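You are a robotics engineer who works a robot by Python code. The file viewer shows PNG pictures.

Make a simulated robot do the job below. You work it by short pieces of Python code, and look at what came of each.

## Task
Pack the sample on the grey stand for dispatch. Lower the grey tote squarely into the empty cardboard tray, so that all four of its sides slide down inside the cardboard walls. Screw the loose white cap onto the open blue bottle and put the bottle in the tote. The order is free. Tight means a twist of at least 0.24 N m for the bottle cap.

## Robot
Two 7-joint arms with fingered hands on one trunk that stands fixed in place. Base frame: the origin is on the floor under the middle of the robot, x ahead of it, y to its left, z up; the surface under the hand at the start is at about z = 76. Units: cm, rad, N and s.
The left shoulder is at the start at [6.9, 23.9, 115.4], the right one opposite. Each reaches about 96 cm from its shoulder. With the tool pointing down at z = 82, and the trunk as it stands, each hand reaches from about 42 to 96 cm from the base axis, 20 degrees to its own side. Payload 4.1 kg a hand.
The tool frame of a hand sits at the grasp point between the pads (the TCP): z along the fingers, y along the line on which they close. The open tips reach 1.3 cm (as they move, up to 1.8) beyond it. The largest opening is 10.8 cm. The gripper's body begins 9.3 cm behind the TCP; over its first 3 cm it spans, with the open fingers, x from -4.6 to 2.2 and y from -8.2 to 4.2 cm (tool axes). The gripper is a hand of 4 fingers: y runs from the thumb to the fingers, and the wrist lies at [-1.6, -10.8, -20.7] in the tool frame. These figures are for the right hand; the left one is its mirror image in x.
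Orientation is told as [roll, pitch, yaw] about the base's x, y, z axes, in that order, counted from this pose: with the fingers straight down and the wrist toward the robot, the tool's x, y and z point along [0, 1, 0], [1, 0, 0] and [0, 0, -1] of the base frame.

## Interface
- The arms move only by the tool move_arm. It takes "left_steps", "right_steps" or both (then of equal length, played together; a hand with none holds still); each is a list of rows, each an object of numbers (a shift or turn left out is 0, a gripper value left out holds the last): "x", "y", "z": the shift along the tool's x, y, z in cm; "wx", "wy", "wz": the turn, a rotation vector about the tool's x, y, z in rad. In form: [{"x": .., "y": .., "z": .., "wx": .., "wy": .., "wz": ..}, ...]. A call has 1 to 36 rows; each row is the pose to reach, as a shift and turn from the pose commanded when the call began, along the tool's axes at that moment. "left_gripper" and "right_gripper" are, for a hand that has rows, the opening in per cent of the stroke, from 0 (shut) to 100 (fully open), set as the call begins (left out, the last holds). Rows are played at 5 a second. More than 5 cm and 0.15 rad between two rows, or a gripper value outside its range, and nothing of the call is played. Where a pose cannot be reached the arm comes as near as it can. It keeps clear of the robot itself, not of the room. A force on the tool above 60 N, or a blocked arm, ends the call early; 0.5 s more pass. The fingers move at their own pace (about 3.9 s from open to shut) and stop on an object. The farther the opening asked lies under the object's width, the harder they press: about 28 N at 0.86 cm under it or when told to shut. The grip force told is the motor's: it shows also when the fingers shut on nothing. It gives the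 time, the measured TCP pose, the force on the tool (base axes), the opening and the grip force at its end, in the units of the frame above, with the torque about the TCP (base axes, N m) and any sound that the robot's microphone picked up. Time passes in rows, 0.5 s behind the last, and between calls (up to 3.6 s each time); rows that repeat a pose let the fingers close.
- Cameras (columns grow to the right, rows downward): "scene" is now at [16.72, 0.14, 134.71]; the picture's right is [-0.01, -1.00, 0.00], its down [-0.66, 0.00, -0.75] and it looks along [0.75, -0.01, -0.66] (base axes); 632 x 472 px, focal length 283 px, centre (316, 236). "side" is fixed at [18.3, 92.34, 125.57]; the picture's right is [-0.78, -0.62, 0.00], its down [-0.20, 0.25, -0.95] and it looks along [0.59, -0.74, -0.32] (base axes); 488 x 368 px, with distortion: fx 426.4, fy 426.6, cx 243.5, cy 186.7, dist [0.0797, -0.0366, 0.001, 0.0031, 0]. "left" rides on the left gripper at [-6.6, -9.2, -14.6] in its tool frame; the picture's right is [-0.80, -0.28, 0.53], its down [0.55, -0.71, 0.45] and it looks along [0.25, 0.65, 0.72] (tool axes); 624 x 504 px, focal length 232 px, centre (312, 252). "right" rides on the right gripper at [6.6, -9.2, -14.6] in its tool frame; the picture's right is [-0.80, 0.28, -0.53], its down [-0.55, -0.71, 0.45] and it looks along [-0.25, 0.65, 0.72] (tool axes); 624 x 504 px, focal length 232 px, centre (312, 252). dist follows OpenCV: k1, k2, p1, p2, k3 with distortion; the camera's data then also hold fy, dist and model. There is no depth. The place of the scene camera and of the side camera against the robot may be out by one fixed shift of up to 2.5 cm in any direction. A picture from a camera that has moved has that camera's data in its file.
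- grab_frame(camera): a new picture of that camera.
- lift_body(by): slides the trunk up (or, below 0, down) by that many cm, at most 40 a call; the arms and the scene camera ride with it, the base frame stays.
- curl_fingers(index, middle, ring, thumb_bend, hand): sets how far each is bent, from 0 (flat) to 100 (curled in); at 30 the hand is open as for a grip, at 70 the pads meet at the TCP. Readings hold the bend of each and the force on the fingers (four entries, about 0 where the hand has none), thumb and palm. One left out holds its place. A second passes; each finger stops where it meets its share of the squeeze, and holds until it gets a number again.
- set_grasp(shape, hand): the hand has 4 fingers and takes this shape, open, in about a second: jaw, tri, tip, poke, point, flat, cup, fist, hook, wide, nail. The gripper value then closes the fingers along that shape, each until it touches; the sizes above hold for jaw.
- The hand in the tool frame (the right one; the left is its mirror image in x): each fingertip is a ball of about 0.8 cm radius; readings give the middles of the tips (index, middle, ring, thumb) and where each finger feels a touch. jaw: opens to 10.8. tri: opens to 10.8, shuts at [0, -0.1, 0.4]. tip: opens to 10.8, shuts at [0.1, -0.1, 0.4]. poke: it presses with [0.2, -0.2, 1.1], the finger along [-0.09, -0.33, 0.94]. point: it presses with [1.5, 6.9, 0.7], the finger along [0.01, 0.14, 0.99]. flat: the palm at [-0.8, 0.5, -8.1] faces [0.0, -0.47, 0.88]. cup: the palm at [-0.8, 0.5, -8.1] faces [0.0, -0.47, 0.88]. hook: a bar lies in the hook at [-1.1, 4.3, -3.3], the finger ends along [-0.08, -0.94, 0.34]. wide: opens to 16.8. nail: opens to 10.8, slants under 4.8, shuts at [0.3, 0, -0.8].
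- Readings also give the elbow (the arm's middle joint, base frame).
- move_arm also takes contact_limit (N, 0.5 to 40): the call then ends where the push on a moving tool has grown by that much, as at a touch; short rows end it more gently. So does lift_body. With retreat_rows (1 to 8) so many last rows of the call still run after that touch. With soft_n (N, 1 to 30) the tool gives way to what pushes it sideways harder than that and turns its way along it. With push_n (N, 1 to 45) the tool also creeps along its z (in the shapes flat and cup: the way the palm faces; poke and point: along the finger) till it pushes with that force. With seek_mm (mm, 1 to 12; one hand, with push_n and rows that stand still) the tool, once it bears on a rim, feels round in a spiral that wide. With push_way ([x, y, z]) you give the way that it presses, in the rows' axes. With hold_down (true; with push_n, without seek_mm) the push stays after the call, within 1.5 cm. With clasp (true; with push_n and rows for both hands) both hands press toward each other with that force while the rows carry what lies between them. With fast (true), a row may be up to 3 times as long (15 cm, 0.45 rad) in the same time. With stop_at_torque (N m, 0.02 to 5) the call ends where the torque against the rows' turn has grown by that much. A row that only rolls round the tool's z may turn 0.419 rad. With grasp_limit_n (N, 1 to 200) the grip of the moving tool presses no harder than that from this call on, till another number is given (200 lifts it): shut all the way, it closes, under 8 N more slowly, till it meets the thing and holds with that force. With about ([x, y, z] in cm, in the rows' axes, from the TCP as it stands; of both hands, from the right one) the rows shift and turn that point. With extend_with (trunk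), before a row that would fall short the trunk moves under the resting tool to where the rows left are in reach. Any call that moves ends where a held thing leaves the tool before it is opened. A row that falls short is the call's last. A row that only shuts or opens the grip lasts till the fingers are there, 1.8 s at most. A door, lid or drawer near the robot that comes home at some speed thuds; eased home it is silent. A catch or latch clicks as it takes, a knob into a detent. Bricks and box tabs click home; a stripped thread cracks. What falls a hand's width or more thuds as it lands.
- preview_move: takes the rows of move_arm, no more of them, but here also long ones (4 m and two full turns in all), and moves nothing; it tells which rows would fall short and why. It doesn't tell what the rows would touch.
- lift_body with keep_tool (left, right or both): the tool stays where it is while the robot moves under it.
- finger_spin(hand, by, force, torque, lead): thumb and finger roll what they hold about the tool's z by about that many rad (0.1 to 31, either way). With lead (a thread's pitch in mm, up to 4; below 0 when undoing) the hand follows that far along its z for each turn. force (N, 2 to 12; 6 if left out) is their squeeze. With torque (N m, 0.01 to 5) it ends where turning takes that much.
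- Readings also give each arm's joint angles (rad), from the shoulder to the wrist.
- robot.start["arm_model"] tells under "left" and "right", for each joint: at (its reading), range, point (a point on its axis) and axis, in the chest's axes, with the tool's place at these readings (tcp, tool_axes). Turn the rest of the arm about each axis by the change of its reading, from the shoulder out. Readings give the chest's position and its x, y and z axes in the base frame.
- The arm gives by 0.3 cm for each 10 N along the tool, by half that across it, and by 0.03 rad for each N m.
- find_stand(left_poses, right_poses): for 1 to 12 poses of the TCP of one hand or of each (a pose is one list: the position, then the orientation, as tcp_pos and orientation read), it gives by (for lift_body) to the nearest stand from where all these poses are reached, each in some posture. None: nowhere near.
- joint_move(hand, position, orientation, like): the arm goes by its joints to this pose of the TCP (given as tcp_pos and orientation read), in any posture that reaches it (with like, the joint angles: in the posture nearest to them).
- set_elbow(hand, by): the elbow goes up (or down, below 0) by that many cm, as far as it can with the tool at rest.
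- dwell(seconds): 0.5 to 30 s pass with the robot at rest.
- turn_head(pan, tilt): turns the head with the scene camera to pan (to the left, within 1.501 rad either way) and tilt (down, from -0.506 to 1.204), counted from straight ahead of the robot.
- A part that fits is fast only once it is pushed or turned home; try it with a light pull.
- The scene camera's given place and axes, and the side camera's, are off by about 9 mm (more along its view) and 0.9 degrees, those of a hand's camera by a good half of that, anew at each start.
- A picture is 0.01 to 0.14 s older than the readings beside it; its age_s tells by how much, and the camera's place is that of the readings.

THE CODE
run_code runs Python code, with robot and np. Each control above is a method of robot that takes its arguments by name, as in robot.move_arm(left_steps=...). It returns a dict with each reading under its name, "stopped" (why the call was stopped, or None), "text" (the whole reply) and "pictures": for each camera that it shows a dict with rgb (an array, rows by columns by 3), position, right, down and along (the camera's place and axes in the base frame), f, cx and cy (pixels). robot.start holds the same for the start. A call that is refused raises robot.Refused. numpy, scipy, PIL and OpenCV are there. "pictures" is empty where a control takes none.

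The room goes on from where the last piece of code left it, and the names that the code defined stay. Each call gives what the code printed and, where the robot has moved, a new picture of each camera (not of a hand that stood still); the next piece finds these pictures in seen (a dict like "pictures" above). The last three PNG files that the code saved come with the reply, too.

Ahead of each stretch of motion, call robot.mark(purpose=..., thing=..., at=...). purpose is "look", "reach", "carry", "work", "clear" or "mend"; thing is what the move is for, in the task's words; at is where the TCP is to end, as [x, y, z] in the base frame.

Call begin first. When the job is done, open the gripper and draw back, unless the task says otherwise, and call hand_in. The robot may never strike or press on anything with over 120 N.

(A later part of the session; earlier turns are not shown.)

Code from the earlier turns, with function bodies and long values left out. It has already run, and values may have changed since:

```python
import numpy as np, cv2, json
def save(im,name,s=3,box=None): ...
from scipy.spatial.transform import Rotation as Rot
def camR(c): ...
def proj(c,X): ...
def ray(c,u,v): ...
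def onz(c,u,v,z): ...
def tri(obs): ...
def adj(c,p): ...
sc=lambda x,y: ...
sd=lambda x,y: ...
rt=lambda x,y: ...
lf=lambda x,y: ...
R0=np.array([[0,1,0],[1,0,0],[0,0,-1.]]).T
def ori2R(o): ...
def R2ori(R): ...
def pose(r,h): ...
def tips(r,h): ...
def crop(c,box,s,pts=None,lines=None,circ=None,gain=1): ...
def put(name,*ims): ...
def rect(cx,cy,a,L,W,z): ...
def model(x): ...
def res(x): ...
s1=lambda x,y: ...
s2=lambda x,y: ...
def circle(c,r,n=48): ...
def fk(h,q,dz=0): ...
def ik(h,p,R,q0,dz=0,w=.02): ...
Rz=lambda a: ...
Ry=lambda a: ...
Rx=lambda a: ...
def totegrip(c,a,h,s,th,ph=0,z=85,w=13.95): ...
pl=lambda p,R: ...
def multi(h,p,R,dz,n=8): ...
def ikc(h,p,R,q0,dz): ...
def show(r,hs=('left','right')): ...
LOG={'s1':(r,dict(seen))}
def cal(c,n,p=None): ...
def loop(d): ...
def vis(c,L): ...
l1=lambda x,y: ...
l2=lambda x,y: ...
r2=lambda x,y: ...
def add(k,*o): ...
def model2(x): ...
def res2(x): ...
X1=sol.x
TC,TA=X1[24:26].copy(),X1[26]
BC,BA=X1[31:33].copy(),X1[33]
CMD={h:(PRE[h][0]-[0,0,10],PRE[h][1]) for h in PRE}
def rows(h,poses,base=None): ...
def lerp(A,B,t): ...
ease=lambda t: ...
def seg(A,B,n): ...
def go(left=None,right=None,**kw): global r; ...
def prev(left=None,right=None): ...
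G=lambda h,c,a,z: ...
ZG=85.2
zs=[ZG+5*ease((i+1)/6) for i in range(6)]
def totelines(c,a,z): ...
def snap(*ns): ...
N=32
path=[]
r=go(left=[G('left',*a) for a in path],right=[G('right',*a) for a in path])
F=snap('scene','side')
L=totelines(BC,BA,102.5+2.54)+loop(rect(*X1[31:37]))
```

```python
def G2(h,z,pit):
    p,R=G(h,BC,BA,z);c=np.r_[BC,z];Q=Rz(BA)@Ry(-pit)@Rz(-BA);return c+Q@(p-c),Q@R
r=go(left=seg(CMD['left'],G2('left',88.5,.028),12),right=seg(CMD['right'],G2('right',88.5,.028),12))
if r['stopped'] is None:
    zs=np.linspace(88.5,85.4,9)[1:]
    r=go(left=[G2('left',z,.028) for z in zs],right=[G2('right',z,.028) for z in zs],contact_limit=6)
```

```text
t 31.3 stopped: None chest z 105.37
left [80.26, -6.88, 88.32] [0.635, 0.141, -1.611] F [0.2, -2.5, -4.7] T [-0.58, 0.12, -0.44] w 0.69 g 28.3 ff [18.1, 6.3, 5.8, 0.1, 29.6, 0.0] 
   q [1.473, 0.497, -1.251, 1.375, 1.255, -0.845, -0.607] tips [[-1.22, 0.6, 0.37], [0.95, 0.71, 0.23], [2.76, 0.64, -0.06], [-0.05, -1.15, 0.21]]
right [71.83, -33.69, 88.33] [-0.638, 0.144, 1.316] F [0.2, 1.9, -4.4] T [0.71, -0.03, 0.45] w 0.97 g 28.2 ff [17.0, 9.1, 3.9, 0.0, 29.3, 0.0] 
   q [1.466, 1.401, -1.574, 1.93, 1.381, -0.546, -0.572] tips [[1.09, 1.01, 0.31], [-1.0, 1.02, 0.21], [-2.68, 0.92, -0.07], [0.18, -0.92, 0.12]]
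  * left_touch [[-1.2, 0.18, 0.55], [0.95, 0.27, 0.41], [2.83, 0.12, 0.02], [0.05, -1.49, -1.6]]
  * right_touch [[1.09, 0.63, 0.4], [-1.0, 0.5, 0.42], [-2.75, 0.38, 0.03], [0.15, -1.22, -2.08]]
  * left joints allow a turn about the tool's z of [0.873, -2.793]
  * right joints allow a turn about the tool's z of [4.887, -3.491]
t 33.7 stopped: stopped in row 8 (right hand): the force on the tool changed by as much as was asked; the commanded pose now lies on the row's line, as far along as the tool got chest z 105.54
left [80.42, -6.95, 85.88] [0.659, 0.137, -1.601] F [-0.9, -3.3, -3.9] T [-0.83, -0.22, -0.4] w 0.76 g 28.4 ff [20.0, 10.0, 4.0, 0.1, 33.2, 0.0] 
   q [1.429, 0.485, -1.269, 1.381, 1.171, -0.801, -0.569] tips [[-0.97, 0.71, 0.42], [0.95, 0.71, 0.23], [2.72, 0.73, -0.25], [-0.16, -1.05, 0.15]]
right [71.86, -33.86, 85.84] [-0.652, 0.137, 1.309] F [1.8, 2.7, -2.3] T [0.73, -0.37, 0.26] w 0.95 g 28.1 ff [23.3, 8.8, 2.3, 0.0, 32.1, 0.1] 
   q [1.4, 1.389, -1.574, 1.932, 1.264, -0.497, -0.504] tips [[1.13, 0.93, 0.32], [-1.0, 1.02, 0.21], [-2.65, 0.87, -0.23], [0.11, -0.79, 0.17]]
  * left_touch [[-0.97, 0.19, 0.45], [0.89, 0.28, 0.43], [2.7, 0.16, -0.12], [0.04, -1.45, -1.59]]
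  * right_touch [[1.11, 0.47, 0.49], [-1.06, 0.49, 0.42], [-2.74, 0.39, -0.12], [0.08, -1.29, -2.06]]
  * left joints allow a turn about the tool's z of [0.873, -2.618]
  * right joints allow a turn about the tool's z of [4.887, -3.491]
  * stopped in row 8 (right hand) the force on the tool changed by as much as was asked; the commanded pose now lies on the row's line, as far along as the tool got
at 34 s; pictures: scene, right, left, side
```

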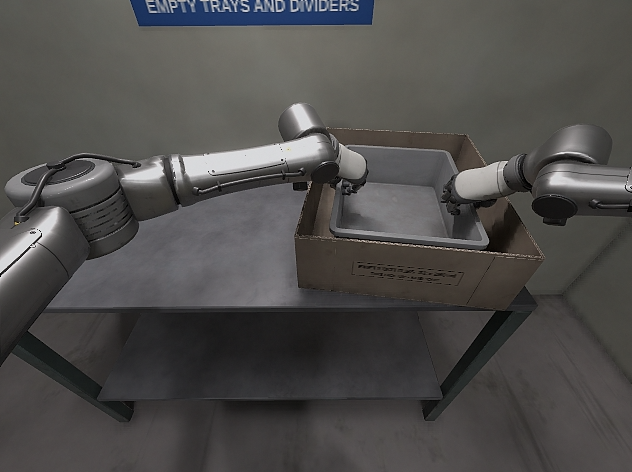

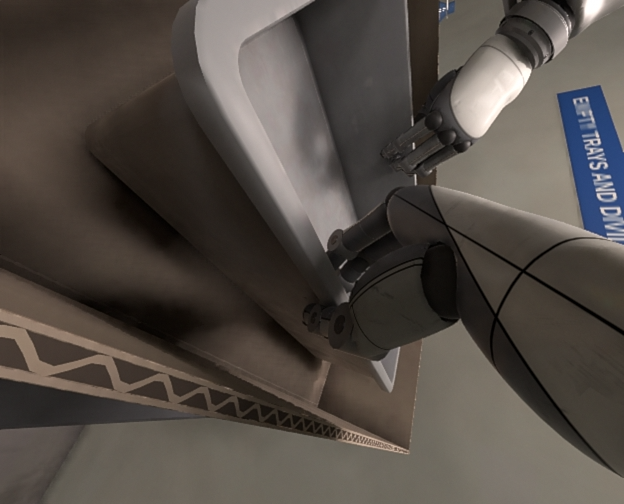

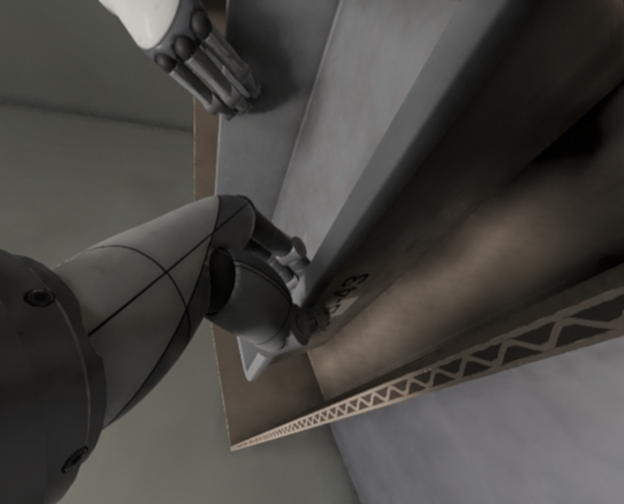

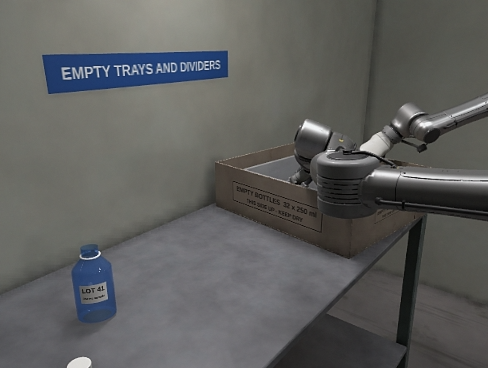

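```python
for h in CMD: CMD[h]=G2(h,85.85,.028)
r=go(left=[G2('left',85.6,.01)]*8,right=[G2('right',85.6,.01)]*8,left_gripper=40,right_gripper=40)
def Rover(h,b,th): # thumb-down grip, b: azimuth of approach, th: tilt from straight down
    return Rz(b)@Ry(-th)@Rz((-1 if h=='left' else 1)*np.pi/2)@R0
def Rside(h,b,al): # thumb-up grip, al: pitch under level
    return Rz(b)@Ry(-(np.pi/2-al))@Rz((1 if h=='left' else -1)*np.pi/2)@R0
BOT=np.array([85.96,54.6]);B=np.array([63.,30.]);CAP=np.array([75.05,65.1])
def track(h,P,q=None,n=4,dz=-10):
    q=np.array(r[h+'_joint angles']) if q is None else q;A=fk(h,q,dz)[:2]
    for W in P:
        em=0
        for i in range(1,n+1):
            q,e=ikc(h,*lerp(A,W,i/n),q,dz);em=max(e,em)
        A=W;Q=fk(h,q,dz)[2];print('  ',round(em,2),q.round(2),'tcp',W[0].round(0),'elb',Q[3].round(0),'wr',Q[5].round(0))
    return q
Rg=Rover('left',.75,.95);Rp=Rover('left',.1,.95)
pg=np.r_[BOT,83.3];pp=np.r_[B,83.3]
print('left');ql=track('left',[(CMD['left'][0]+[0,0,12],CMD['left'][1]),(pg-11*Rg[:,2],Rg),(pg,Rg),(pp,Rp),(pp-10*Rp[:,2],Rp),(np.r_[CAP,85],Rz(.55)@R0),(np.r_[CAP,77.6],Rz(.55)@R0),(np.r_[CAP-[4,8],95],Rz(.9)@R0)]+[(np.r_[B,91],Rz(a)@R0) for a in(2.3,1.5,.7,0,-.7,-1.5,-2.0,-2.4)])
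Rr=Rside('right',1.05,.22);pr=np.r_[B,82]
A=(CMD['right'][0]+[0,0,14],CMD['right'][1])
print('right');qr=track('right',[A,(np.array([62,-10,104]),lerp(A,(pr,Rr),.5)[1]),(np.array([53,13,98]),Rr),(pr-9*Rr[:,2],Rr),(pr,Rr)])
```

```text
t 35.5 stopped: None chest z 105.55
left [80.38, -6.59, 85.47] [0.619, 0.145, -1.609] F [-0.5, 0.4, 0.5] T [0.01, 0.04, -0.02] w 4.53 g 0.1 ff [0.0, 0.0, 0.0, 0.0, 0.1, 0.0] 
   q [1.44, 0.473, -1.264, 1.344, 1.244, -0.824, -0.62] tips [[-0.77, 2.88, 0.41], [0.88, 2.89, 0.33], [2.8, 2.92, -0.02], [0.22, -2.97, 0.32]]
right [71.7, -33.98, 85.45] [-0.615, 0.148, 1.322] F [0.1, 1.1, 0.5] T [-0.05, 0.04, 0.01] w 4.29 g 0.1 ff [0.1, 0.0, 0.1, 0.1, 0.1, 0.0] 
   q [1.422, 1.379, -1.585, 1.908, 1.368, -0.52, -0.583] tips [[0.95, 2.97, 0.51], [-1.07, 2.94, 0.38], [-2.65, 3.04, -0.02], [-0.22, -3.06, 0.31]]
  * left_mean force [-0.05, -0.84, 0.22]
  * right_mean force [-0.19, 0.85, 0.13]
  * left joints allow a turn about the tool's z of [0.873, -2.618]
  * right joints allow a turn about the tool's z of [4.887, -3.491]
left
   0.0 [ 1.6   0.5  -1.18  1.29  1.42 -0.97 -0.7 ] tcp [80. -7. 98.] elb [ 47.  27. 111.] wr [ 70.   2. 117.]
   0.0 [ 0.88  1.28 -0.96  1.65  0.58 -0.63 -0.11] tcp [79. 49. 90.] elb [ 28.  57. 102.] wr [ 60.  46. 103.]
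   0.0 [ 0.97  1.12 -1.09  1.21  0.76 -0.37 -0.35] tcp [86. 55. 83.] elb [ 33.  53. 100.] wr [67. 52. 97.]
   0.0 [ 0.65  1.47 -1.05  2.16  0.34 -0.26 -0.12] tcp [63. 30. 83.] elb [ 20.  60. 104.] wr [46. 39. 97.]
   0.0 [ 1.17  1.75 -1.65  2.29 -0.52 -0.15  0.86] tcp [55. 29. 89.] elb [ 16.  60. 115.] wr [ 38.  38. 102.]
   0.0 [ 1.41  1.3  -1.72  1.15  1.41 -0.76  0.89] tcp [75. 65. 85.] elb [ 32.  54. 112.] wr [ 65.  61. 106.]
   0.0 [ 1.3   1.24 -1.74  1.11  1.35 -0.64  0.97] tcp [75. 65. 78.] elb [ 33.  53. 109.] wr [65. 61. 98.]
   0.0 [ 1.62  1.41 -1.71  1.53  1.22 -1.23  1.47] tcp [71. 57. 95.] elb [ 29.  54. 118.] wr [ 63.  50. 116.]
   0.0 [ 2.11  0.73 -2.33  1.51  2.28 -1.59  2.98] tcp [63. 30. 91.] elb [ 41.  31. 128.] wr [ 69.  21. 112.]
   0.0 [ 2.04  0.98 -2.11  1.92  1.65 -1.54  2.65] tcp [63. 30. 91.] elb [ 38.  40. 127.] wr [ 61.  19. 112.]
   0.0 [ 1.97  1.23 -2.07  2.17  1.15 -1.28  2.09] tcp [63. 30. 91.] elb [ 33.  48. 125.] wr [ 54.  24. 112.]
   0.0 [ 1.92  1.41 -2.07  2.18  1.02 -0.83  1.42] tcp [63. 30. 91.] elb [ 28.  53. 123.] wr [ 52.  32. 112.]
   0.0 [ 1.88  1.44 -1.97  2.02  1.74 -0.55  0.16] tcp [63. 30. 91.] elb [ 27.  54. 122.] wr [ 56.  38. 112.]
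   0.0 [ 1.58  1.31 -1.49  1.62  2.38 -1.11 -1.05] tcp [63. 30. 91.] elb [ 32.  52. 117.] wr [ 64.  41. 112.]
   0.0 [ 1.48  1.16 -1.29  1.4   2.37 -1.53 -1.45] tcp [63. 30. 91.] elb [ 36.  50. 114.] wr [ 69.  39. 112.]
   0.0 [ 1.63  1.04 -1.52  1.25  2.46 -1.71 -1.85] tcp [63. 30. 91.] elb [ 39.  45. 116.] wr [ 72.  36. 112.]
right
   0.0 [ 1.63  1.42 -1.47  1.84  1.7  -0.77 -0.76] tcp [ 72. -34. 100.] elb [ 29. -54. 119.] wr [ 60. -39. 119.]
   0.0 [ 1.32  1.3  -1.13  2.27  0.86 -0.65  1.29] tcp [ 62 -10 104] elb [ 32. -54. 112.] wr [ 49. -25. 116.]
   0.0 [ 0.73  0.15 -1.04  2.24 -0.4  -1.54  2.36] tcp [53 13 98] elb [ 35. -24.  78.] wr [ 33.   1. 101.]
   0.0 [ 0.59  0.01 -1.09  1.68 -0.65 -1.09  2.56] tcp [59. 22. 84.] elb [ 29. -19.  74.] wr [39. 10. 87.]
   0.0 [ 0.68 -0.18 -1.03  1.3  -0.73 -0.93  2.68] tcp [63. 30. 82.] elb [ 30. -12.  77.] wr [43. 18. 85.]
at 36 s; pictures: scene, right, left, side
```

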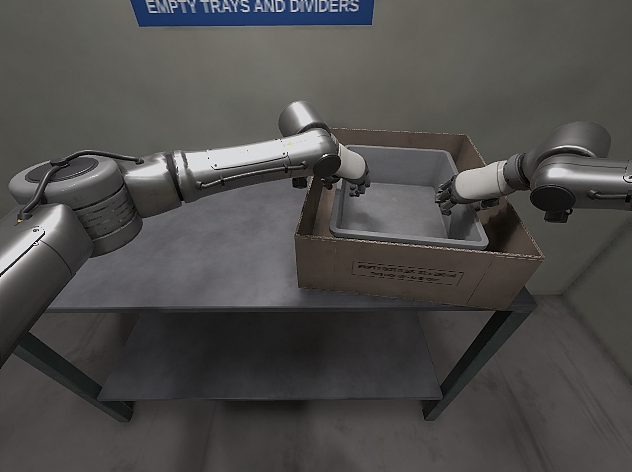

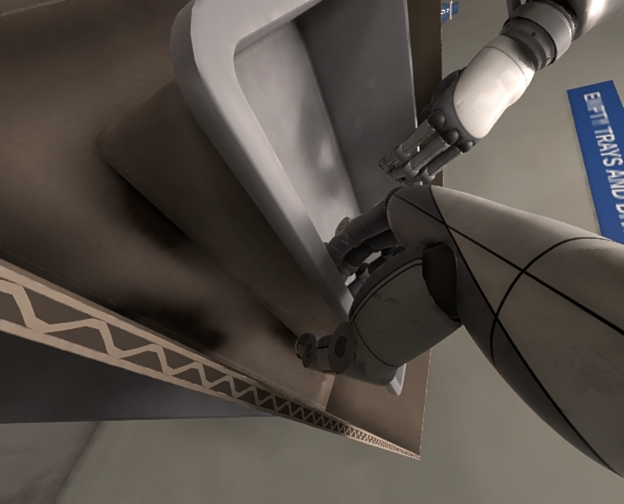

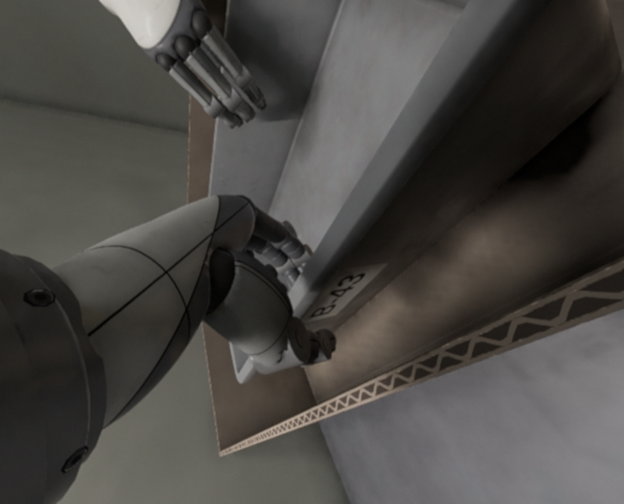

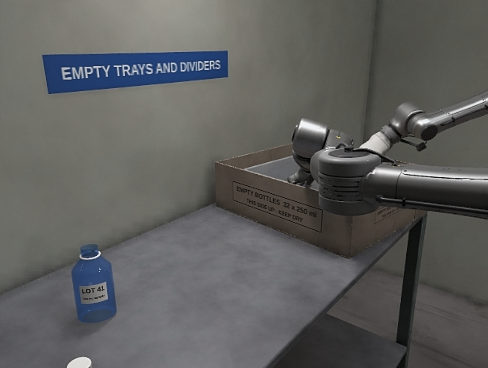

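```python
AL=(CMD['left'][0]+[0,0,12],CMD['left'][1]);AR=(CMD['right'][0]+[0,0,14],CMD['right'][1])
for Bx,b,al in(((63,30),1.05,.22),((64,28),1.05,.35),((64,28),1.3,.3),((66,28),1.3,.3),((63,26),1.2,.4)):
    Bx=np.array(Bx,float);Rr=Rside('right',b,al);pr=np.r_[Bx,82];pp=np.r_[Bx,83.3]
    print('==',Bx,b,al)
    PR=[AR,(np.array([62,-10,104]),lerp(AR,(pr,Rr),.5)[1]),(np.array([56,15,100]),lerp(AR,(pr,Rr),.85)[1]),(pr-7*Rr[:,2],Rr),(pr,Rr)]
    track('right',PR)
    PL=[AL,(pg-11*Rg[:,2],Rg),(pg,Rg),(pp,Rp),(pp-10*Rp[:,2],Rp),(np.r_[CAP,85],Rz(.55)@R0),(np.r_[CAP,77.6],Rz(.55)@R0),(np.r_[CAP-[4,8],95],Rz(.9)@R0)]+[(np.r_[Bx,91],Rz(a)@R0) for a in(1.9,1.5,.7,0,-.7,-1.5,-2.0,-2.4)]
    PR=[AR]*3+PR;PR+=[PR[-1]]*(len(PL)-len(PR))
    try: prev(left=PL,right=PR)
    except robot.Refused as e: print(e)
```

```text
== [63. 30.] 1.05 0.22
   0.0 [ 1.63  1.42 -1.47  1.84  1.7  -0.77 -0.76] tcp [ 72. -34. 100.] elb [ 29. -54. 119.] wr [ 60. -39. 119.]
   0.0 [ 1.32  1.3  -1.13  2.27  0.86 -0.65  1.29] tcp [ 62 -10 104] elb [ 32. -54. 112.] wr [ 49. -25. 116.]
   0.0 [ 1.04  0.38 -1.1   2.21 -0.08 -1.44  2.29] tcp [ 56  15 100] elb [ 43. -29.  89.] wr [ 39.   0. 105.]
   0.0 [ 0.61 -0.03 -1.09  1.61 -0.66 -1.06  2.59] tcp [60. 24. 84.] elb [ 30. -18.  75.] wr [40. 12. 86.]
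   0.0 [ 0.68 -0.18 -1.03  1.3  -0.73 -0.93  2.68] tcp [63. 30. 82.] elb [ 30. -12.  77.] wr [43. 18. 85.]
left hand would fall short: row 9, 10, 11 (row 9: joint 6, 7 at its end (1 is at the shoulder); short by 2.8 cm and 0.524 rad; another posture of the arm reaches the last pose; with extend_with the robot looks for a place from which the rows are in reach)
left fingertips at the last pose, as now bent (base frame): [[60.3, 28.6, 90.4], [61.5, 27.4, 90.4], [62.7, 25.9, 90.8], [65.4, 31.9, 90.5]]
right fingertips at the last pose, as now bent (base frame): [[65.9, 29.1, 82.7], [65.6, 28.7, 80.9], [65.3, 28.0, 79.3], [60.5, 31.7, 81.7]]
== [64. 28.] 1.05 0.35
   0.0 [ 1.63  1.42 -1.47  1.84  1.7  -0.77 -0.76] tcp [ 72. -34. 100.] elb [ 29. -54. 119.] wr [ 60. -39. 119.]
   0.0 [ 1.39  1.29 -1.17  2.27  0.89 -0.73  1.28] tcp [ 62 -10 104] elb [ 32. -54. 113.] wr [ 49. -24. 118.]
   0.0 [ 1.14  0.39 -1.11  2.22  0.07 -1.55  2.28] tcp [ 56  15 100] elb [ 44. -29.  93.] wr [ 39.   1. 107.]
   0.0 [ 0.76  0.06 -1.14  1.7  -0.43 -1.24  2.54] tcp [61. 22. 84.] elb [ 35. -20.  78.] wr [41. 10. 90.]
   0.0 [ 0.8  -0.08 -1.12  1.4  -0.48 -1.09  2.6 ] tcp [64. 28. 82.] elb [ 34. -15.  79.] wr [45. 16. 88.]
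left hand would fall short: row 9, 10, 11 (row 9: joint 6, 7 at its end (1 is at the shoulder); short by 2.9 cm and 0.506 rad; another posture of the arm reaches the last pose; with extend_with the robot looks for a place from which the rows are in reach)
left fingertips at the last pose, as now bent (base frame): [[61.3, 26.6, 90.4], [62.5, 25.4, 90.4], [63.7, 23.9, 90.8], [66.3, 29.9, 90.5]]
right fingertips at the last pose, as now bent (base frame): [[67.0, 27.2, 82.6], [66.5, 26.6, 80.9], [66.1, 25.7, 79.4], [61.5, 29.7, 81.7]]
== [64. 28.] 1.3 0.3
   0.0 [ 1.63  1.42 -1.47  1.84  1.7  -0.77 -0.76] tcp [ 72. -34. 100.] elb [ 29. -54. 119.] wr [ 60. -39. 119.]
   0.0 [ 1.53  1.32 -1.29  2.2   1.21 -0.57  1.02] tcp [ 62 -10 104] elb [ 32. -53. 116.] wr [ 52. -25. 118.]
   0.0 [ 1.19  0.58 -1.16  2.22  0.2  -1.17  2.32] tcp [ 56  15 100] elb [ 44. -35.  97.] wr [ 42.  -3. 107.]
   0.0 [ 0.78  0.22 -1.12  1.71 -0.29 -0.88  2.51] tcp [62. 22. 84.] elb [ 36. -26.  79.] wr [46.  5. 89.]
   0.0 [ 0.8   0.04 -1.1   1.45 -0.36 -0.78  2.53] tcp [64. 28. 82.] elb [ 36. -19.  79.] wr [48. 11. 87.]
left hand would fall short: row 9, 10, 11 (row 9: joint 6, 7 at its end (1 is at the shoulder); short by 2.8 cm and 0.506 rad; another posture of the arm reaches the last pose; with extend_with the robot looks for a place from which the rows are in reach)
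left fingertips at the last pose, as now bent (base frame): [[61.3, 26.6, 90.4], [62.5, 25.4, 90.4], [63.7, 23.9, 90.8], [66.3, 29.9, 90.5]]
right fingertips at the last pose, as now bent (base frame): [[67.1, 27.9, 82.7], [66.8, 27.3, 80.9], [66.7, 26.4, 79.4], [61.2, 29.0, 81.7]]
== [66. 28.] 1.3 0.3
   0.0 [ 1.63  1.42 -1.47  1.84  1.7  -0.77 -0.76] tcp [ 72. -34. 100.] elb [ 29. -54. 119.] wr [ 60. -39. 119.]
   0.0 [ 1.53  1.32 -1.29  2.2   1.21 -0.57  1.02] tcp [ 62 -10 104] elb [ 32. -53. 116.] wr [ 52. -25. 118.]
   0.0 [ 1.19  0.58 -1.16  2.22  0.2  -1.17  2.32] tcp [ 56  15 100] elb [ 44. -35.  97.] wr [ 42.  -3. 107.]
   0.0 [ 0.8   0.21 -1.11  1.65 -0.27 -0.83  2.51] tcp [64. 22. 84.] elb [ 37. -25.  80.] wr [48.  5. 89.]
   0.0 [ 0.83  0.03 -1.08  1.38 -0.35 -0.73  2.53] tcp [66. 28. 82.] elb [ 36. -18.  80.] wr [50. 11. 87.]
left hand would fall short: row 9, 10, 11 (row 9: joint 6, 7 at its end (1 is at the shoulder); short by 3.1 cm and 0.593 rad; another posture of the arm reaches the last pose; with extend_with the robot looks for a place from which the rows are in reach)
left fingertips at the last pose, as now bent (base frame): [[63.3, 26.6, 90.4], [64.5, 25.4, 90.4], [65.7, 23.9, 90.8], [68.3, 29.9, 90.5]]
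right fingertips at the last pose, as now bent (base frame): [[69.1, 27.9, 82.7], [68.8, 27.3, 80.9], [68.7, 26.4, 79.4], [63.2, 29.0, 81.7]]
== [63. 26.] 1.2 0.4
   0.0 [ 1.63  1.42 -1.47  1.84  1.7  -0.77 -0.76] tcp [ 72. -34. 100.] elb [ 29. -54. 119.] wr [ 60. -39. 119.]
   0.0 [ 1.49  1.3  -1.24  2.24  1.07 -0.69  1.14] tcp [ 62 -10 104] elb [ 32. -53. 116.] wr [ 50. -24. 119.]
   0.0 [ 1.21  0.5  -1.13  2.23  0.23 -1.39  2.27] tcp [ 56  15 100] elb [ 45. -32.  96.] wr [ 41.  -0. 109.]
   0.0 [ 0.83  0.23 -1.18  1.82 -0.24 -1.15  2.5 ] tcp [61. 20. 85.] elb [ 38. -26.  81.] wr [43.  6. 91.]
   0.0 [ 0.84  0.07 -1.16  1.56 -0.3  -1.03  2.52] tcp [63. 26. 82.] elb [ 37. -20.  80.] wr [46. 12. 89.]
left hand would fall short: row 9, 10, 11 (row 9: joint 6, 7 at its end (1 is at the shoulder); short by 2.4 cm and 0.419 rad; another posture of the arm reaches the last pose; with extend_with the robot looks for a place from which the rows are in reach)
left fingertips at the last pose, as now bent (base frame): [[60.3, 24.6, 90.4], [61.5, 23.4, 90.4], [62.7, 21.9, 90.8], [65.3, 27.9, 90.5]]
right fingertips at the last pose, as now bent (base frame): [[66.1, 25.7, 82.6], [65.7, 24.9, 80.9], [65.4, 23.9, 79.5], [60.3, 27.3, 81.6]]
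at 36 s; pictures: scene, side
```

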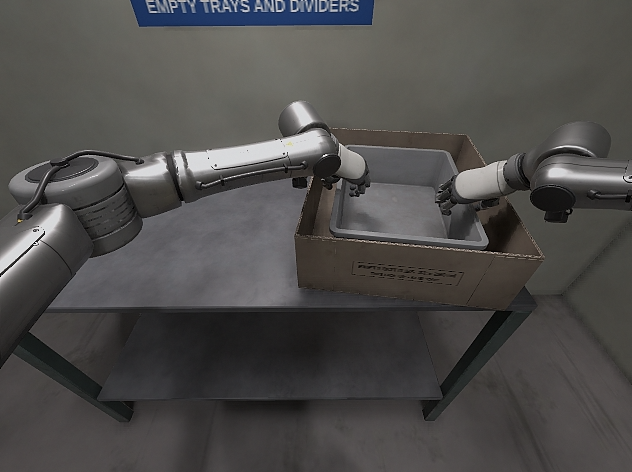

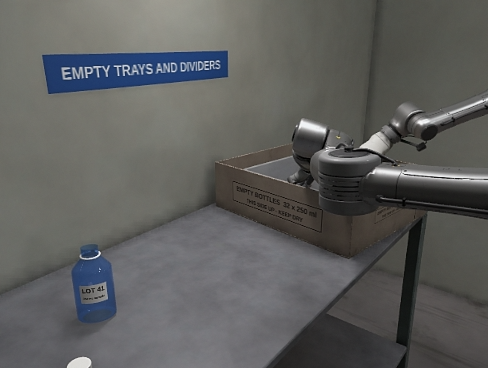

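```python
B=np.array([63.,29.]);Rr=Rside('right',1.1,.3);pr=np.r_[B,82];pp=np.r_[B,83.5];pg=np.r_[BOT,83.5]
PR0=[AR,(np.array([62,-10,104]),lerp(AR,(pr,Rr),.5)[1]),(np.array([56,15,100]),lerp(AR,(pr,Rr),.85)[1]),(pr-7*Rr[:,2],Rr),(pr,Rr)]
for th,b1,b2 in((.8,.7,.5),(.75,.6,.3),(.8,.7,-.3)):
    print('==',th,b1,b2)
    Rg=Rover('left',b1,th);Rp=Rover('left',b2,th)
    PL=[AL,(pg-11*Rg[:,2],Rg),(pg,Rg),(pp,Rp),(pp-10*Rp[:,2]+[0,0,3],Rp),(np.r_[CAP,85],Rz(.55)@R0),(np.r_[CAP,77.6],Rz(.55)@R0),(np.r_[CAP-[4,8],95],Rz(.9)@R0)]+[(np.r_[B,91],Rz(a)@R0) for a in(2.1,1.5,.7,0,-.7,-1.5,-2.0,-2.6)]
    track('left',PL[:7])
    PR=[AR]*3+PR0;PR+=[PR[-1]]*(len(PL)-len(PR))
    try: prev(left=PL,right=PR)
    except robot.Refused as e: print(e)
```

```text
== 0.8 0.7 0.5
   0.0 [ 1.6   0.5  -1.18  1.29  1.42 -0.97 -0.7 ] tcp [80. -7. 98.] elb [ 47.  27. 111.] wr [ 70.   2. 117.]
   0.0 [ 1.05  1.33 -1.07  1.58  1.03 -0.6  -0.37] tcp [80. 50. 91.] elb [ 29.  56. 106.] wr [ 62.  49. 107.]
   0.0 [ 1.08  1.12 -1.12  1.14  1.32 -0.46 -0.79] tcp [86. 55. 84.] elb [ 34.  52. 103.] wr [68. 54. 99.]
   0.0 [ 0.64  1.28 -0.89  2.27  0.4  -0.88  0.09] tcp [63. 29. 84.] elb [24. 58. 98.] wr [46. 32. 99.]
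   0.0 [ 1.95  1.53 -2.27  2.49  0.18 -0.73  0.78] tcp [57. 26. 93.] elb [ 24.  56. 122.] wr [ 39.  28. 109.]
   0.0 [ 1.5   1.29 -1.9   1.15  1.48 -0.69  0.9 ] tcp [75. 65. 85.] elb [ 32.  53. 114.] wr [ 65.  61. 106.]
   0.0 [ 1.38  1.23 -1.92  1.11  1.42 -0.57  1.  ] tcp [75. 65. 78.] elb [ 34.  53. 110.] wr [65. 61. 98.]
left hand would fall short: row 9, 10, 11 (row 9: joint 6, 7 at its end (1 is at the shoulder); short by 1.5 cm and 0.262 rad; another posture of the arm reaches the last pose; with extend_with the robot looks for a place from which the rows are in reach)
left fingertips at the last pose, as now bent (base frame): [[60.1, 28.2, 90.4], [61.0, 26.7, 90.4], [61.9, 25.1, 90.8], [65.7, 30.4, 90.5]]
right fingertips at the last pose, as now bent (base frame): [[66.0, 28.3, 82.7], [65.6, 27.8, 80.9], [65.3, 26.9, 79.4], [60.4, 30.6, 81.7]]
== 0.75 0.6 0.3
   0.0 [ 1.6   0.5  -1.18  1.29  1.42 -0.97 -0.7 ] tcp [80. -7. 98.] elb [ 47.  27. 111.] wr [ 70.   2. 117.]
   0.0 [ 1.1   1.35 -1.07  1.51  1.37 -0.59 -0.69] tcp [80. 50. 92.] elb [ 29.  56. 108.] wr [ 63.  52. 108.]
   0.0 [ 1.09  1.09 -1.01  1.03  1.63 -0.58 -1.18] tcp [86. 55. 84.] elb [ 35.  51. 103.] wr [ 69.  56. 100.]
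   0.0 [ 0.63  1.34 -0.84  2.24  0.7  -0.68 -0.2 ] tcp [63. 29. 84.] elb [ 23.  59. 100.] wr [ 47.  36. 100.]
   0.05 [ 0.47  1.13 -0.22  2.49  0.99 -1.24 -0.36] tcp [56. 27. 94.] elb [23. 57. 93.] wr [ 41.  34. 110.]
   0.0 [ 0.86  0.91 -0.17  1.02  0.58 -1.33  0.45] tcp [75. 65. 85.] elb [35. 49. 95.] wr [ 65.  61. 106.]
   0.0 [ 0.78  0.85 -0.18  0.97  0.55 -1.2   0.46] tcp [75. 65. 78.] elb [34. 49. 92.] wr [65. 61. 98.]
left hand would fall short: row 9, 10, 11 (row 9: joint 6, 7 at its end (1 is at the shoulder); short by 1.4 cm and 0.262 rad; another posture of the arm reaches the last pose; with extend_with the robot looks for a place from which the rows are in reach)
left fingertips at the last pose, as now bent (base frame): [[60.1, 28.2, 90.4], [61.0, 26.7, 90.4], [61.9, 25.1, 90.8], [65.7, 30.4, 90.5]]
right fingertips at the last pose, as now bent (base frame): [[66.0, 28.3, 82.7], [65.6, 27.8, 80.9], [65.3, 26.9, 79.4], [60.4, 30.6, 81.7]]
== 0.8 0.7 -0.3
   0.0 [ 1.6   0.5  -1.18  1.29  1.42 -0.97 -0.7 ] tcp [80. -7. 98.] elb [ 47.  27. 111.] wr [ 70.   2. 117.]
   0.0 [ 1.05  1.33 -1.07  1.58  1.03 -0.6  -0.37] tcp [80. 50. 91.] elb [ 29.  56. 106.] wr [ 62.  49. 107.]
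   0.0 [ 1.08  1.12 -1.12  1.14  1.32 -0.46 -0.79] tcp [86. 55. 84.] elb [ 34.  52. 103.] wr [68. 54. 99.]
   0.0 [ 0.78  1.43 -0.82  2.01  2.04 -0.62 -1.7 ] tcp [63. 29. 84.] elb [ 23.  59. 105.] wr [53. 43. 99.]
   0.0 [ 0.8   1.72 -0.7   2.18  2.32 -0.65 -1.73] tcp [56. 31. 93.] elb [ 16.  61. 114.] wr [ 46.  46. 109.]
   0.0 [ 0.94  1.16 -0.73  1.1   0.97 -1.13  0.69] tcp [75. 65. 85.] elb [ 32.  54. 101.] wr [ 65.  61. 106.]
   0.0 [ 0.86  1.1  -0.75  1.05  0.92 -1.01  0.72] tcp [75. 65. 78.] elb [32. 53. 98.] wr [65. 61. 98.]
left hand would fall short: row 9, 10, 11 (row 9: joint 6, 7 at its end (1 is at the shoulder); short by 1.5 cm and 0.262 rad; another posture of the arm reaches the last pose; with extend_with the robot looks for a place from which the rows are in reach)
left fingertips at the last pose, as now bent (base frame): [[60.1, 28.2, 90.4], [61.0, 26.7, 90.4], [61.9, 25.1, 90.8], [65.7, 30.4, 90.5]]
right fingertips at the last pose, as now bent (base frame): [[66.0, 28.3, 82.7], [65.6, 27.8, 80.9], [65.3, 26.9, 79.4], [60.4, 30.6, 81.7]]
at 36 s; pictures: scene, side
```

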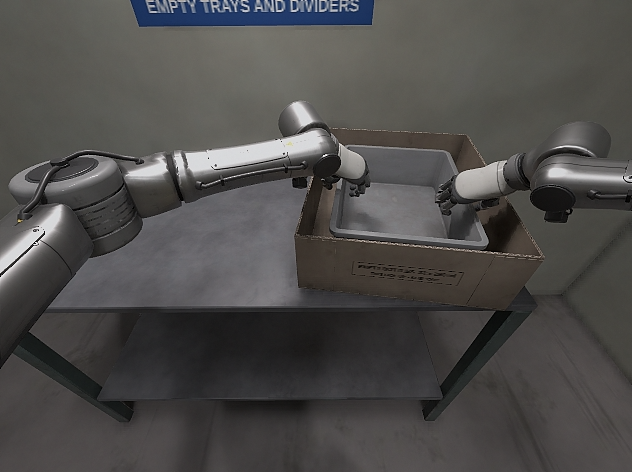

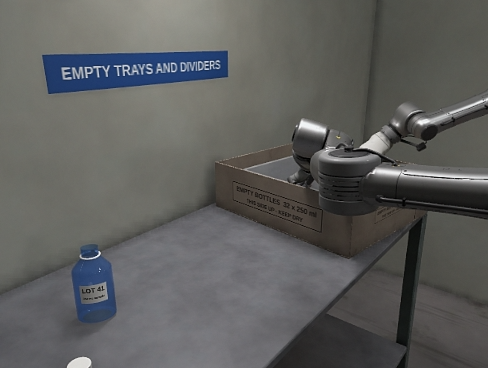

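```python
from scipy.interpolate import BSpline
def trap(t,a=.25):
    t=np.clip(t,0,1);v=1/(1-a)
    return v*t*t/(2*a) if t<a else (1-v*(1-t)**2/(2*a) if t>1-a else v*(t-a/2))
def curve(ctrl,Ra,Rb,n,r0=0,r1=1):
    c=np.array(ctrl,float);k=min(2,len(c)-1);kn=np.r_[[0]*k,np.linspace(0,1,len(c)-k+1),[1]*k]
    P=BSpline(kn,c,k)(np.linspace(0,1,400));s=np.r_[0,np.cumsum(np.linalg.norm(np.diff(P,axis=0),axis=1))];s/=s[-1];out=[]
    for i in range(1,n+1):
        u=trap(i/n);out.append((np.array([np.interp(u,s,P[:,j]) for j in range(3)]),lerp((0,Ra),(0,Rb),trap((i/n-r0)/(r1-r0),.2))[1]))
    return out
def steps(h,P):
    Q=[CMD[h]]+P;return max(np.linalg.norm(a[0]-b[0]) for a,b in zip(Q,Q[1:])),max(Rot.from_matrix(a[1].T@b[1]).magnitude() for a,b in zip(Q,Q[1:]))
def handpts(h,p,R):
    m=np.array([[2.5,7.5,1.2],[-3.8,7.5,1.2],[.3,-7,1.2],[-1.7,-7,1.2],[-4.6,4.2,-9.3],[2.2,4.2,-9.3],[-4.6,-8.2,-12],[2.2,-8.2,-12],[8.5,-9.2,-14.6],[-7,-10.8,-20.7],[4,-10.8,-20.7]])*([-1,1,1] if h=='left' else 1)
    return p+m@R.T
Rg=Rover('left',.7,.8);Rp=Rover('left',0,.8)
dirv=lambda b:np.array([np.cos(b),np.sin(b),0])
pg=np.r_[BOT,83]-.5*dirv(.7);pp=np.r_[B,83]-.5*dirv(0)
a=CMD['left'][0];pre=pg-9*dirv(.7)+[0,0,5]
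PL=curve([a,a+[0,0,15],a+[-3,18,15],pre-8*dirv(.7)+[0,-2,6],pre],CMD['left'][1],Rg,32,.2,.9)
a=CMD['right'][0]
PR=curve([a,a+[0,0,19],[61,-6,106],[56.5,14,97]],CMD['right'][1],Rr,32,.17,1)
print(steps('left',PL),steps('right',PR))
for i in range(0,32,2): print(i,PL[i][0].round(1),handpts('left',*PL[i])[:,2].min().round(1),PR[i][0].round(1),PR[i][1][:,2].round(2),handpts('right',*PR[i])[:,2].min().round(1))
prev(left=PL,right=PR);track('right',PR[3::4],n=1)
```

```text
(np.float64(2.898914933121778), 0.0426039026724388) (np.float64(2.694838688767424), 0.11731142895734677)
0 [80.4 -6.7 85.8] 82.3 [ 71.9 -33.9  85.7] [ 0.53 -0.26 -0.81] 82.2
2 [80.4 -6.7 87.2] 83.7 [ 71.9 -33.9  87.1] [ 0.53 -0.26 -0.81] 83.6
4 [80.4 -6.5 90.1] 86.6 [ 71.8 -33.7  89.8] [ 0.53 -0.26 -0.81] 86.3
6 [80.2 -5.6 94.4] 90.9 [ 71.5 -33.1  93.7] [ 0.52 -0.25 -0.82] 90.4
8 [79.7 -2.6 99. ] 95.5 [ 70.8 -31.3  98.6] [ 0.48 -0.2  -0.85] 95.9
10 [ 78.8   2.7 100.6] 97.1 [ 69.6 -28.  102.6] [ 0.41 -0.11 -0.91] 100.8
12 [ 77.9   8.4 100.3] 96.9 [ 67.8 -23.4 104.8] [ 0.33  0.02 -0.94] 102.1
14 [77.  14.1 99.6] 96.2 [ 65.8 -18.4 105.3] [ 0.28  0.16 -0.95] 102.0
16 [76.  19.8 98.6] 95.4 [ 64.  -13.4 105.1] [ 0.24  0.3  -0.92] 101.2
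18 [75.1 25.4 97.5] 94.3 [ 62.4  -8.3 104.4] [ 0.22  0.44 -0.87] 100.0
20 [74.4 31.  96.2] 93.1 [ 60.9  -3.2 103.3] [ 0.22  0.57 -0.79] 98.7
22 [74.4 36.5 94.4] 91.5 [ 59.5   1.8 101.8] [ 0.24  0.68 -0.69] 97.4
24 [75.2 41.6 92.3] 89.5 [ 58.3   6.6 100.1] [ 0.28  0.77 -0.57] 96.2
26 [76.6 45.2 90.3] 87.7 [57.4 10.2 98.6] [ 0.34  0.83 -0.45] 95.5
28 [77.8 47.4 88.9] 86.2 [56.8 12.6 97.6] [ 0.4   0.85 -0.35] 94.1
30 [78.6 48.4 88.1] 85.5 [56.5 13.8 97.1] [ 0.43  0.85 -0.3 ] 93.1
every row is in reach
left fingertips at the last pose, as now bent (base frame): [[80.4, 46.1, 87.0], [81.3, 46.9, 88.2], [82.1, 47.5, 89.8], [77.0, 51.0, 87.8]]
right fingertips at the last pose, as now bent (base frame): [[59.5, 13.3, 97.7], [59.1, 12.8, 95.9], [58.8, 11.9, 94.4], [53.9, 15.6, 96.7]]
   0.0 [ 1.46  1.38 -1.57  1.89  1.45 -0.56 -0.63] tcp [ 72. -34.  88.] elb [ 30. -55. 115.] wr [ 59. -39. 107.]
   0.0 [ 1.58  1.41 -1.49  1.89  1.62 -0.69 -0.63] tcp [ 71. -32.  96.] elb [ 29. -55. 118.] wr [ 59. -38. 115.]
   0.0 [ 1.69  1.41 -1.43  1.93  1.73 -0.72 -0.23] tcp [ 69. -26. 104.] elb [ 29. -54. 120.] wr [ 57. -35. 122.]
   0.0 [ 1.59  1.38 -1.32  2.13  1.37 -0.62  0.6 ] tcp [ 65. -16. 105.] elb [ 30. -54. 118.] wr [ 53. -29. 121.]
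   0.0 [ 1.29  1.17 -1.07  2.28  0.78 -0.8   1.47] tcp [ 62.  -6. 104.] elb [ 35. -52. 109.] wr [ 49. -21. 116.]
   0.0 [ 1.09  0.79 -1.01  2.33  0.31 -1.18  2.02] tcp [ 59.   4. 101.] elb [ 41. -43.  97.] wr [ 44. -11. 109.]
   0.0 [ 0.9   0.37 -1.    2.23 -0.09 -1.44  2.28] tcp [57. 12. 98.] elb [ 40. -30.  85.] wr [ 39.  -3. 104.]
   0.0 [ 0.79  0.19 -0.99  2.16 -0.25 -1.47  2.32] tcp [56. 14. 97.] elb [ 37. -25.  80.] wr [ 38.   1. 102.]
at 36 s; pictures: scene, side
```

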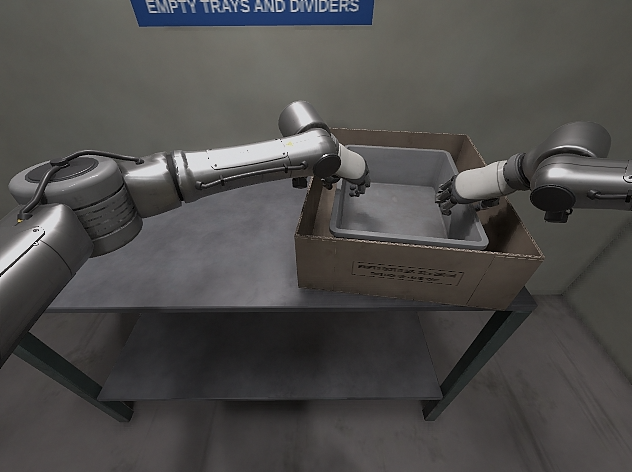

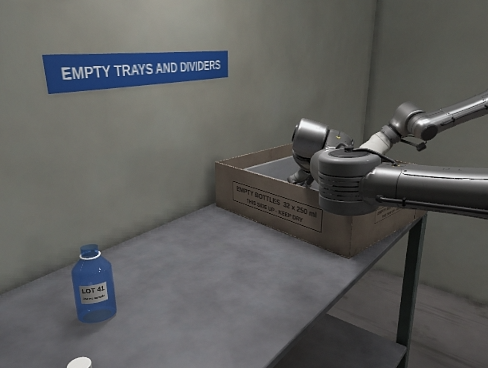

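```python
a=CMD['left'][0]
PL=curve([a,a+[-.4,-3.5,15],a+[-3,18,15],pre-8*dirv(.7)+[0,-2,6],pre],CMD['left'][1],Rg,32,.2,.9)
print([p[0].round(1) for p in PL[:11]])
robot.mark(purpose='reach',thing='blue bottle',at=[float(v) for v in pg])
r=go(left=PL,right=PR,left_gripper=92)
```

```text
[array([80.4, -6.8, 85.8]), array([80.4, -6.9, 86.3]), array([80.4, -7.1, 87.2]), array([80.3, -7.3, 88.5]), array([80.2, -7.5, 90.2]), array([80.1, -7.6, 92.2]), array([80. , -7.4, 94.6]), array([79.7, -6.5, 97.3]), array([79.4, -4.5, 99.4]), array([ 79. ,  -1.7, 100.4]), array([ 78.6,   1.2, 100.6])]
t 43.0 stopped: None chest z 105.46
left [78.64, 48.39, 87.81] [0.798, -0.002, -0.867] F [0.3, 0.4, -0.1] T [-0.04, 0.04, 0.0] w 9.97 g 0.1 ff [0.0, 0.0, 0.1, 0.0, 0.1, 0.0] 
   q [1.002, 1.344, -1.117, 1.651, 0.86, -0.552, -0.192] tips [[-0.8, 5.75, 0.37], [0.95, 5.7, 0.34], [2.83, 5.81, 0.0], [0.66, -5.82, 0.35]]
right [56.52, 13.8, 96.85] [1.272, -0.002, -0.468] F [0.3, 0.3, -0.4] T [0.0, 0.01, 0.03] w 4.29 g 0.0 ff [0.0, 0.0, 0.0, 0.0, 0.0, 0.0] 
   q [0.953, 0.351, -1.143, 2.201, -0.187, -1.504, 2.583] tips [[0.95, 2.97, 0.51], [-1.07, 2.94, 0.38], [-2.65, 3.04, -0.02], [-0.22, -3.06, 0.31]]
  * left joints allow a turn about the tool's z of [3.491, -4.014]
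  * right joints allow a turn about the tool's z of [1.047, -4.887]
at 43 s; pictures: scene, right, left, side
```

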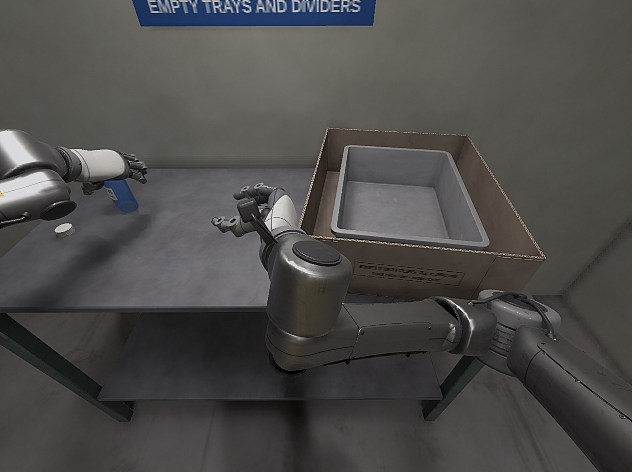

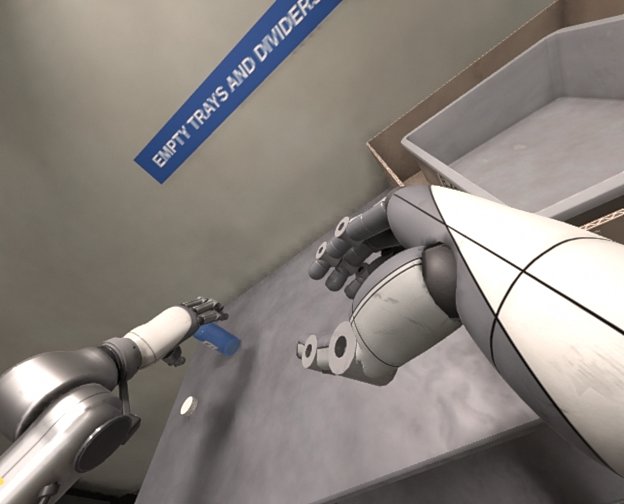

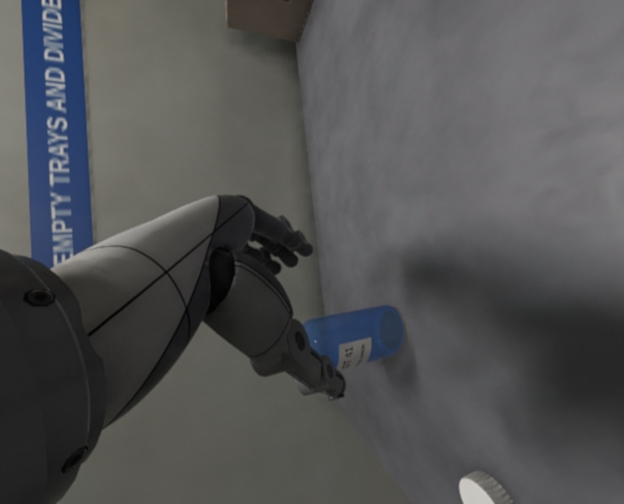

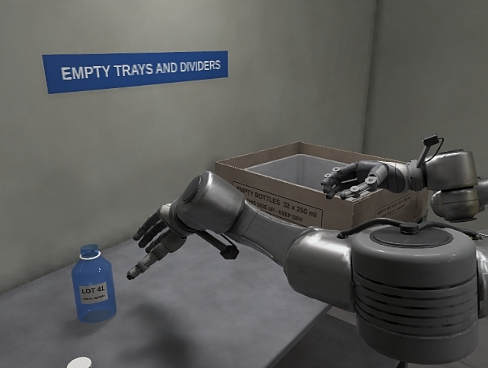

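```python
LOG['s4']=(r,dict(seen))
def botlines(c,z0=76.2): return [circle([*c,z0],3.05),circle([*c,z0+10.1],3.05),circle([*c,z0+13.1],1.8),circle([*c,z0+14.6],1.5)]
L=botlines(BOT)+[circle([*CAP,77.8],1.8),circle([*CAP,76.2],1.8)]
put('a.png',crop(cal(seen['left'],'left'),(270,280,540,504),4,lines=L,gain=1.4),crop(cal(seen['right'],'right'),(160,290,260,430),6,lines=L,gain=1.2))
put('b.png',crop(cal(seen['scene'],'scene'),(280,110,560,320),4,lines=totelines(BC,BA,88.1)+loop(rect(*X1[31:37]))),crop(cal(seen['side'],'side'),(55,200,190,368),5,lines=L,circ=[(t,.8) for t in tips(r,'left')]))
```

```text
at 43 s; pictures: a.png, b.png
```

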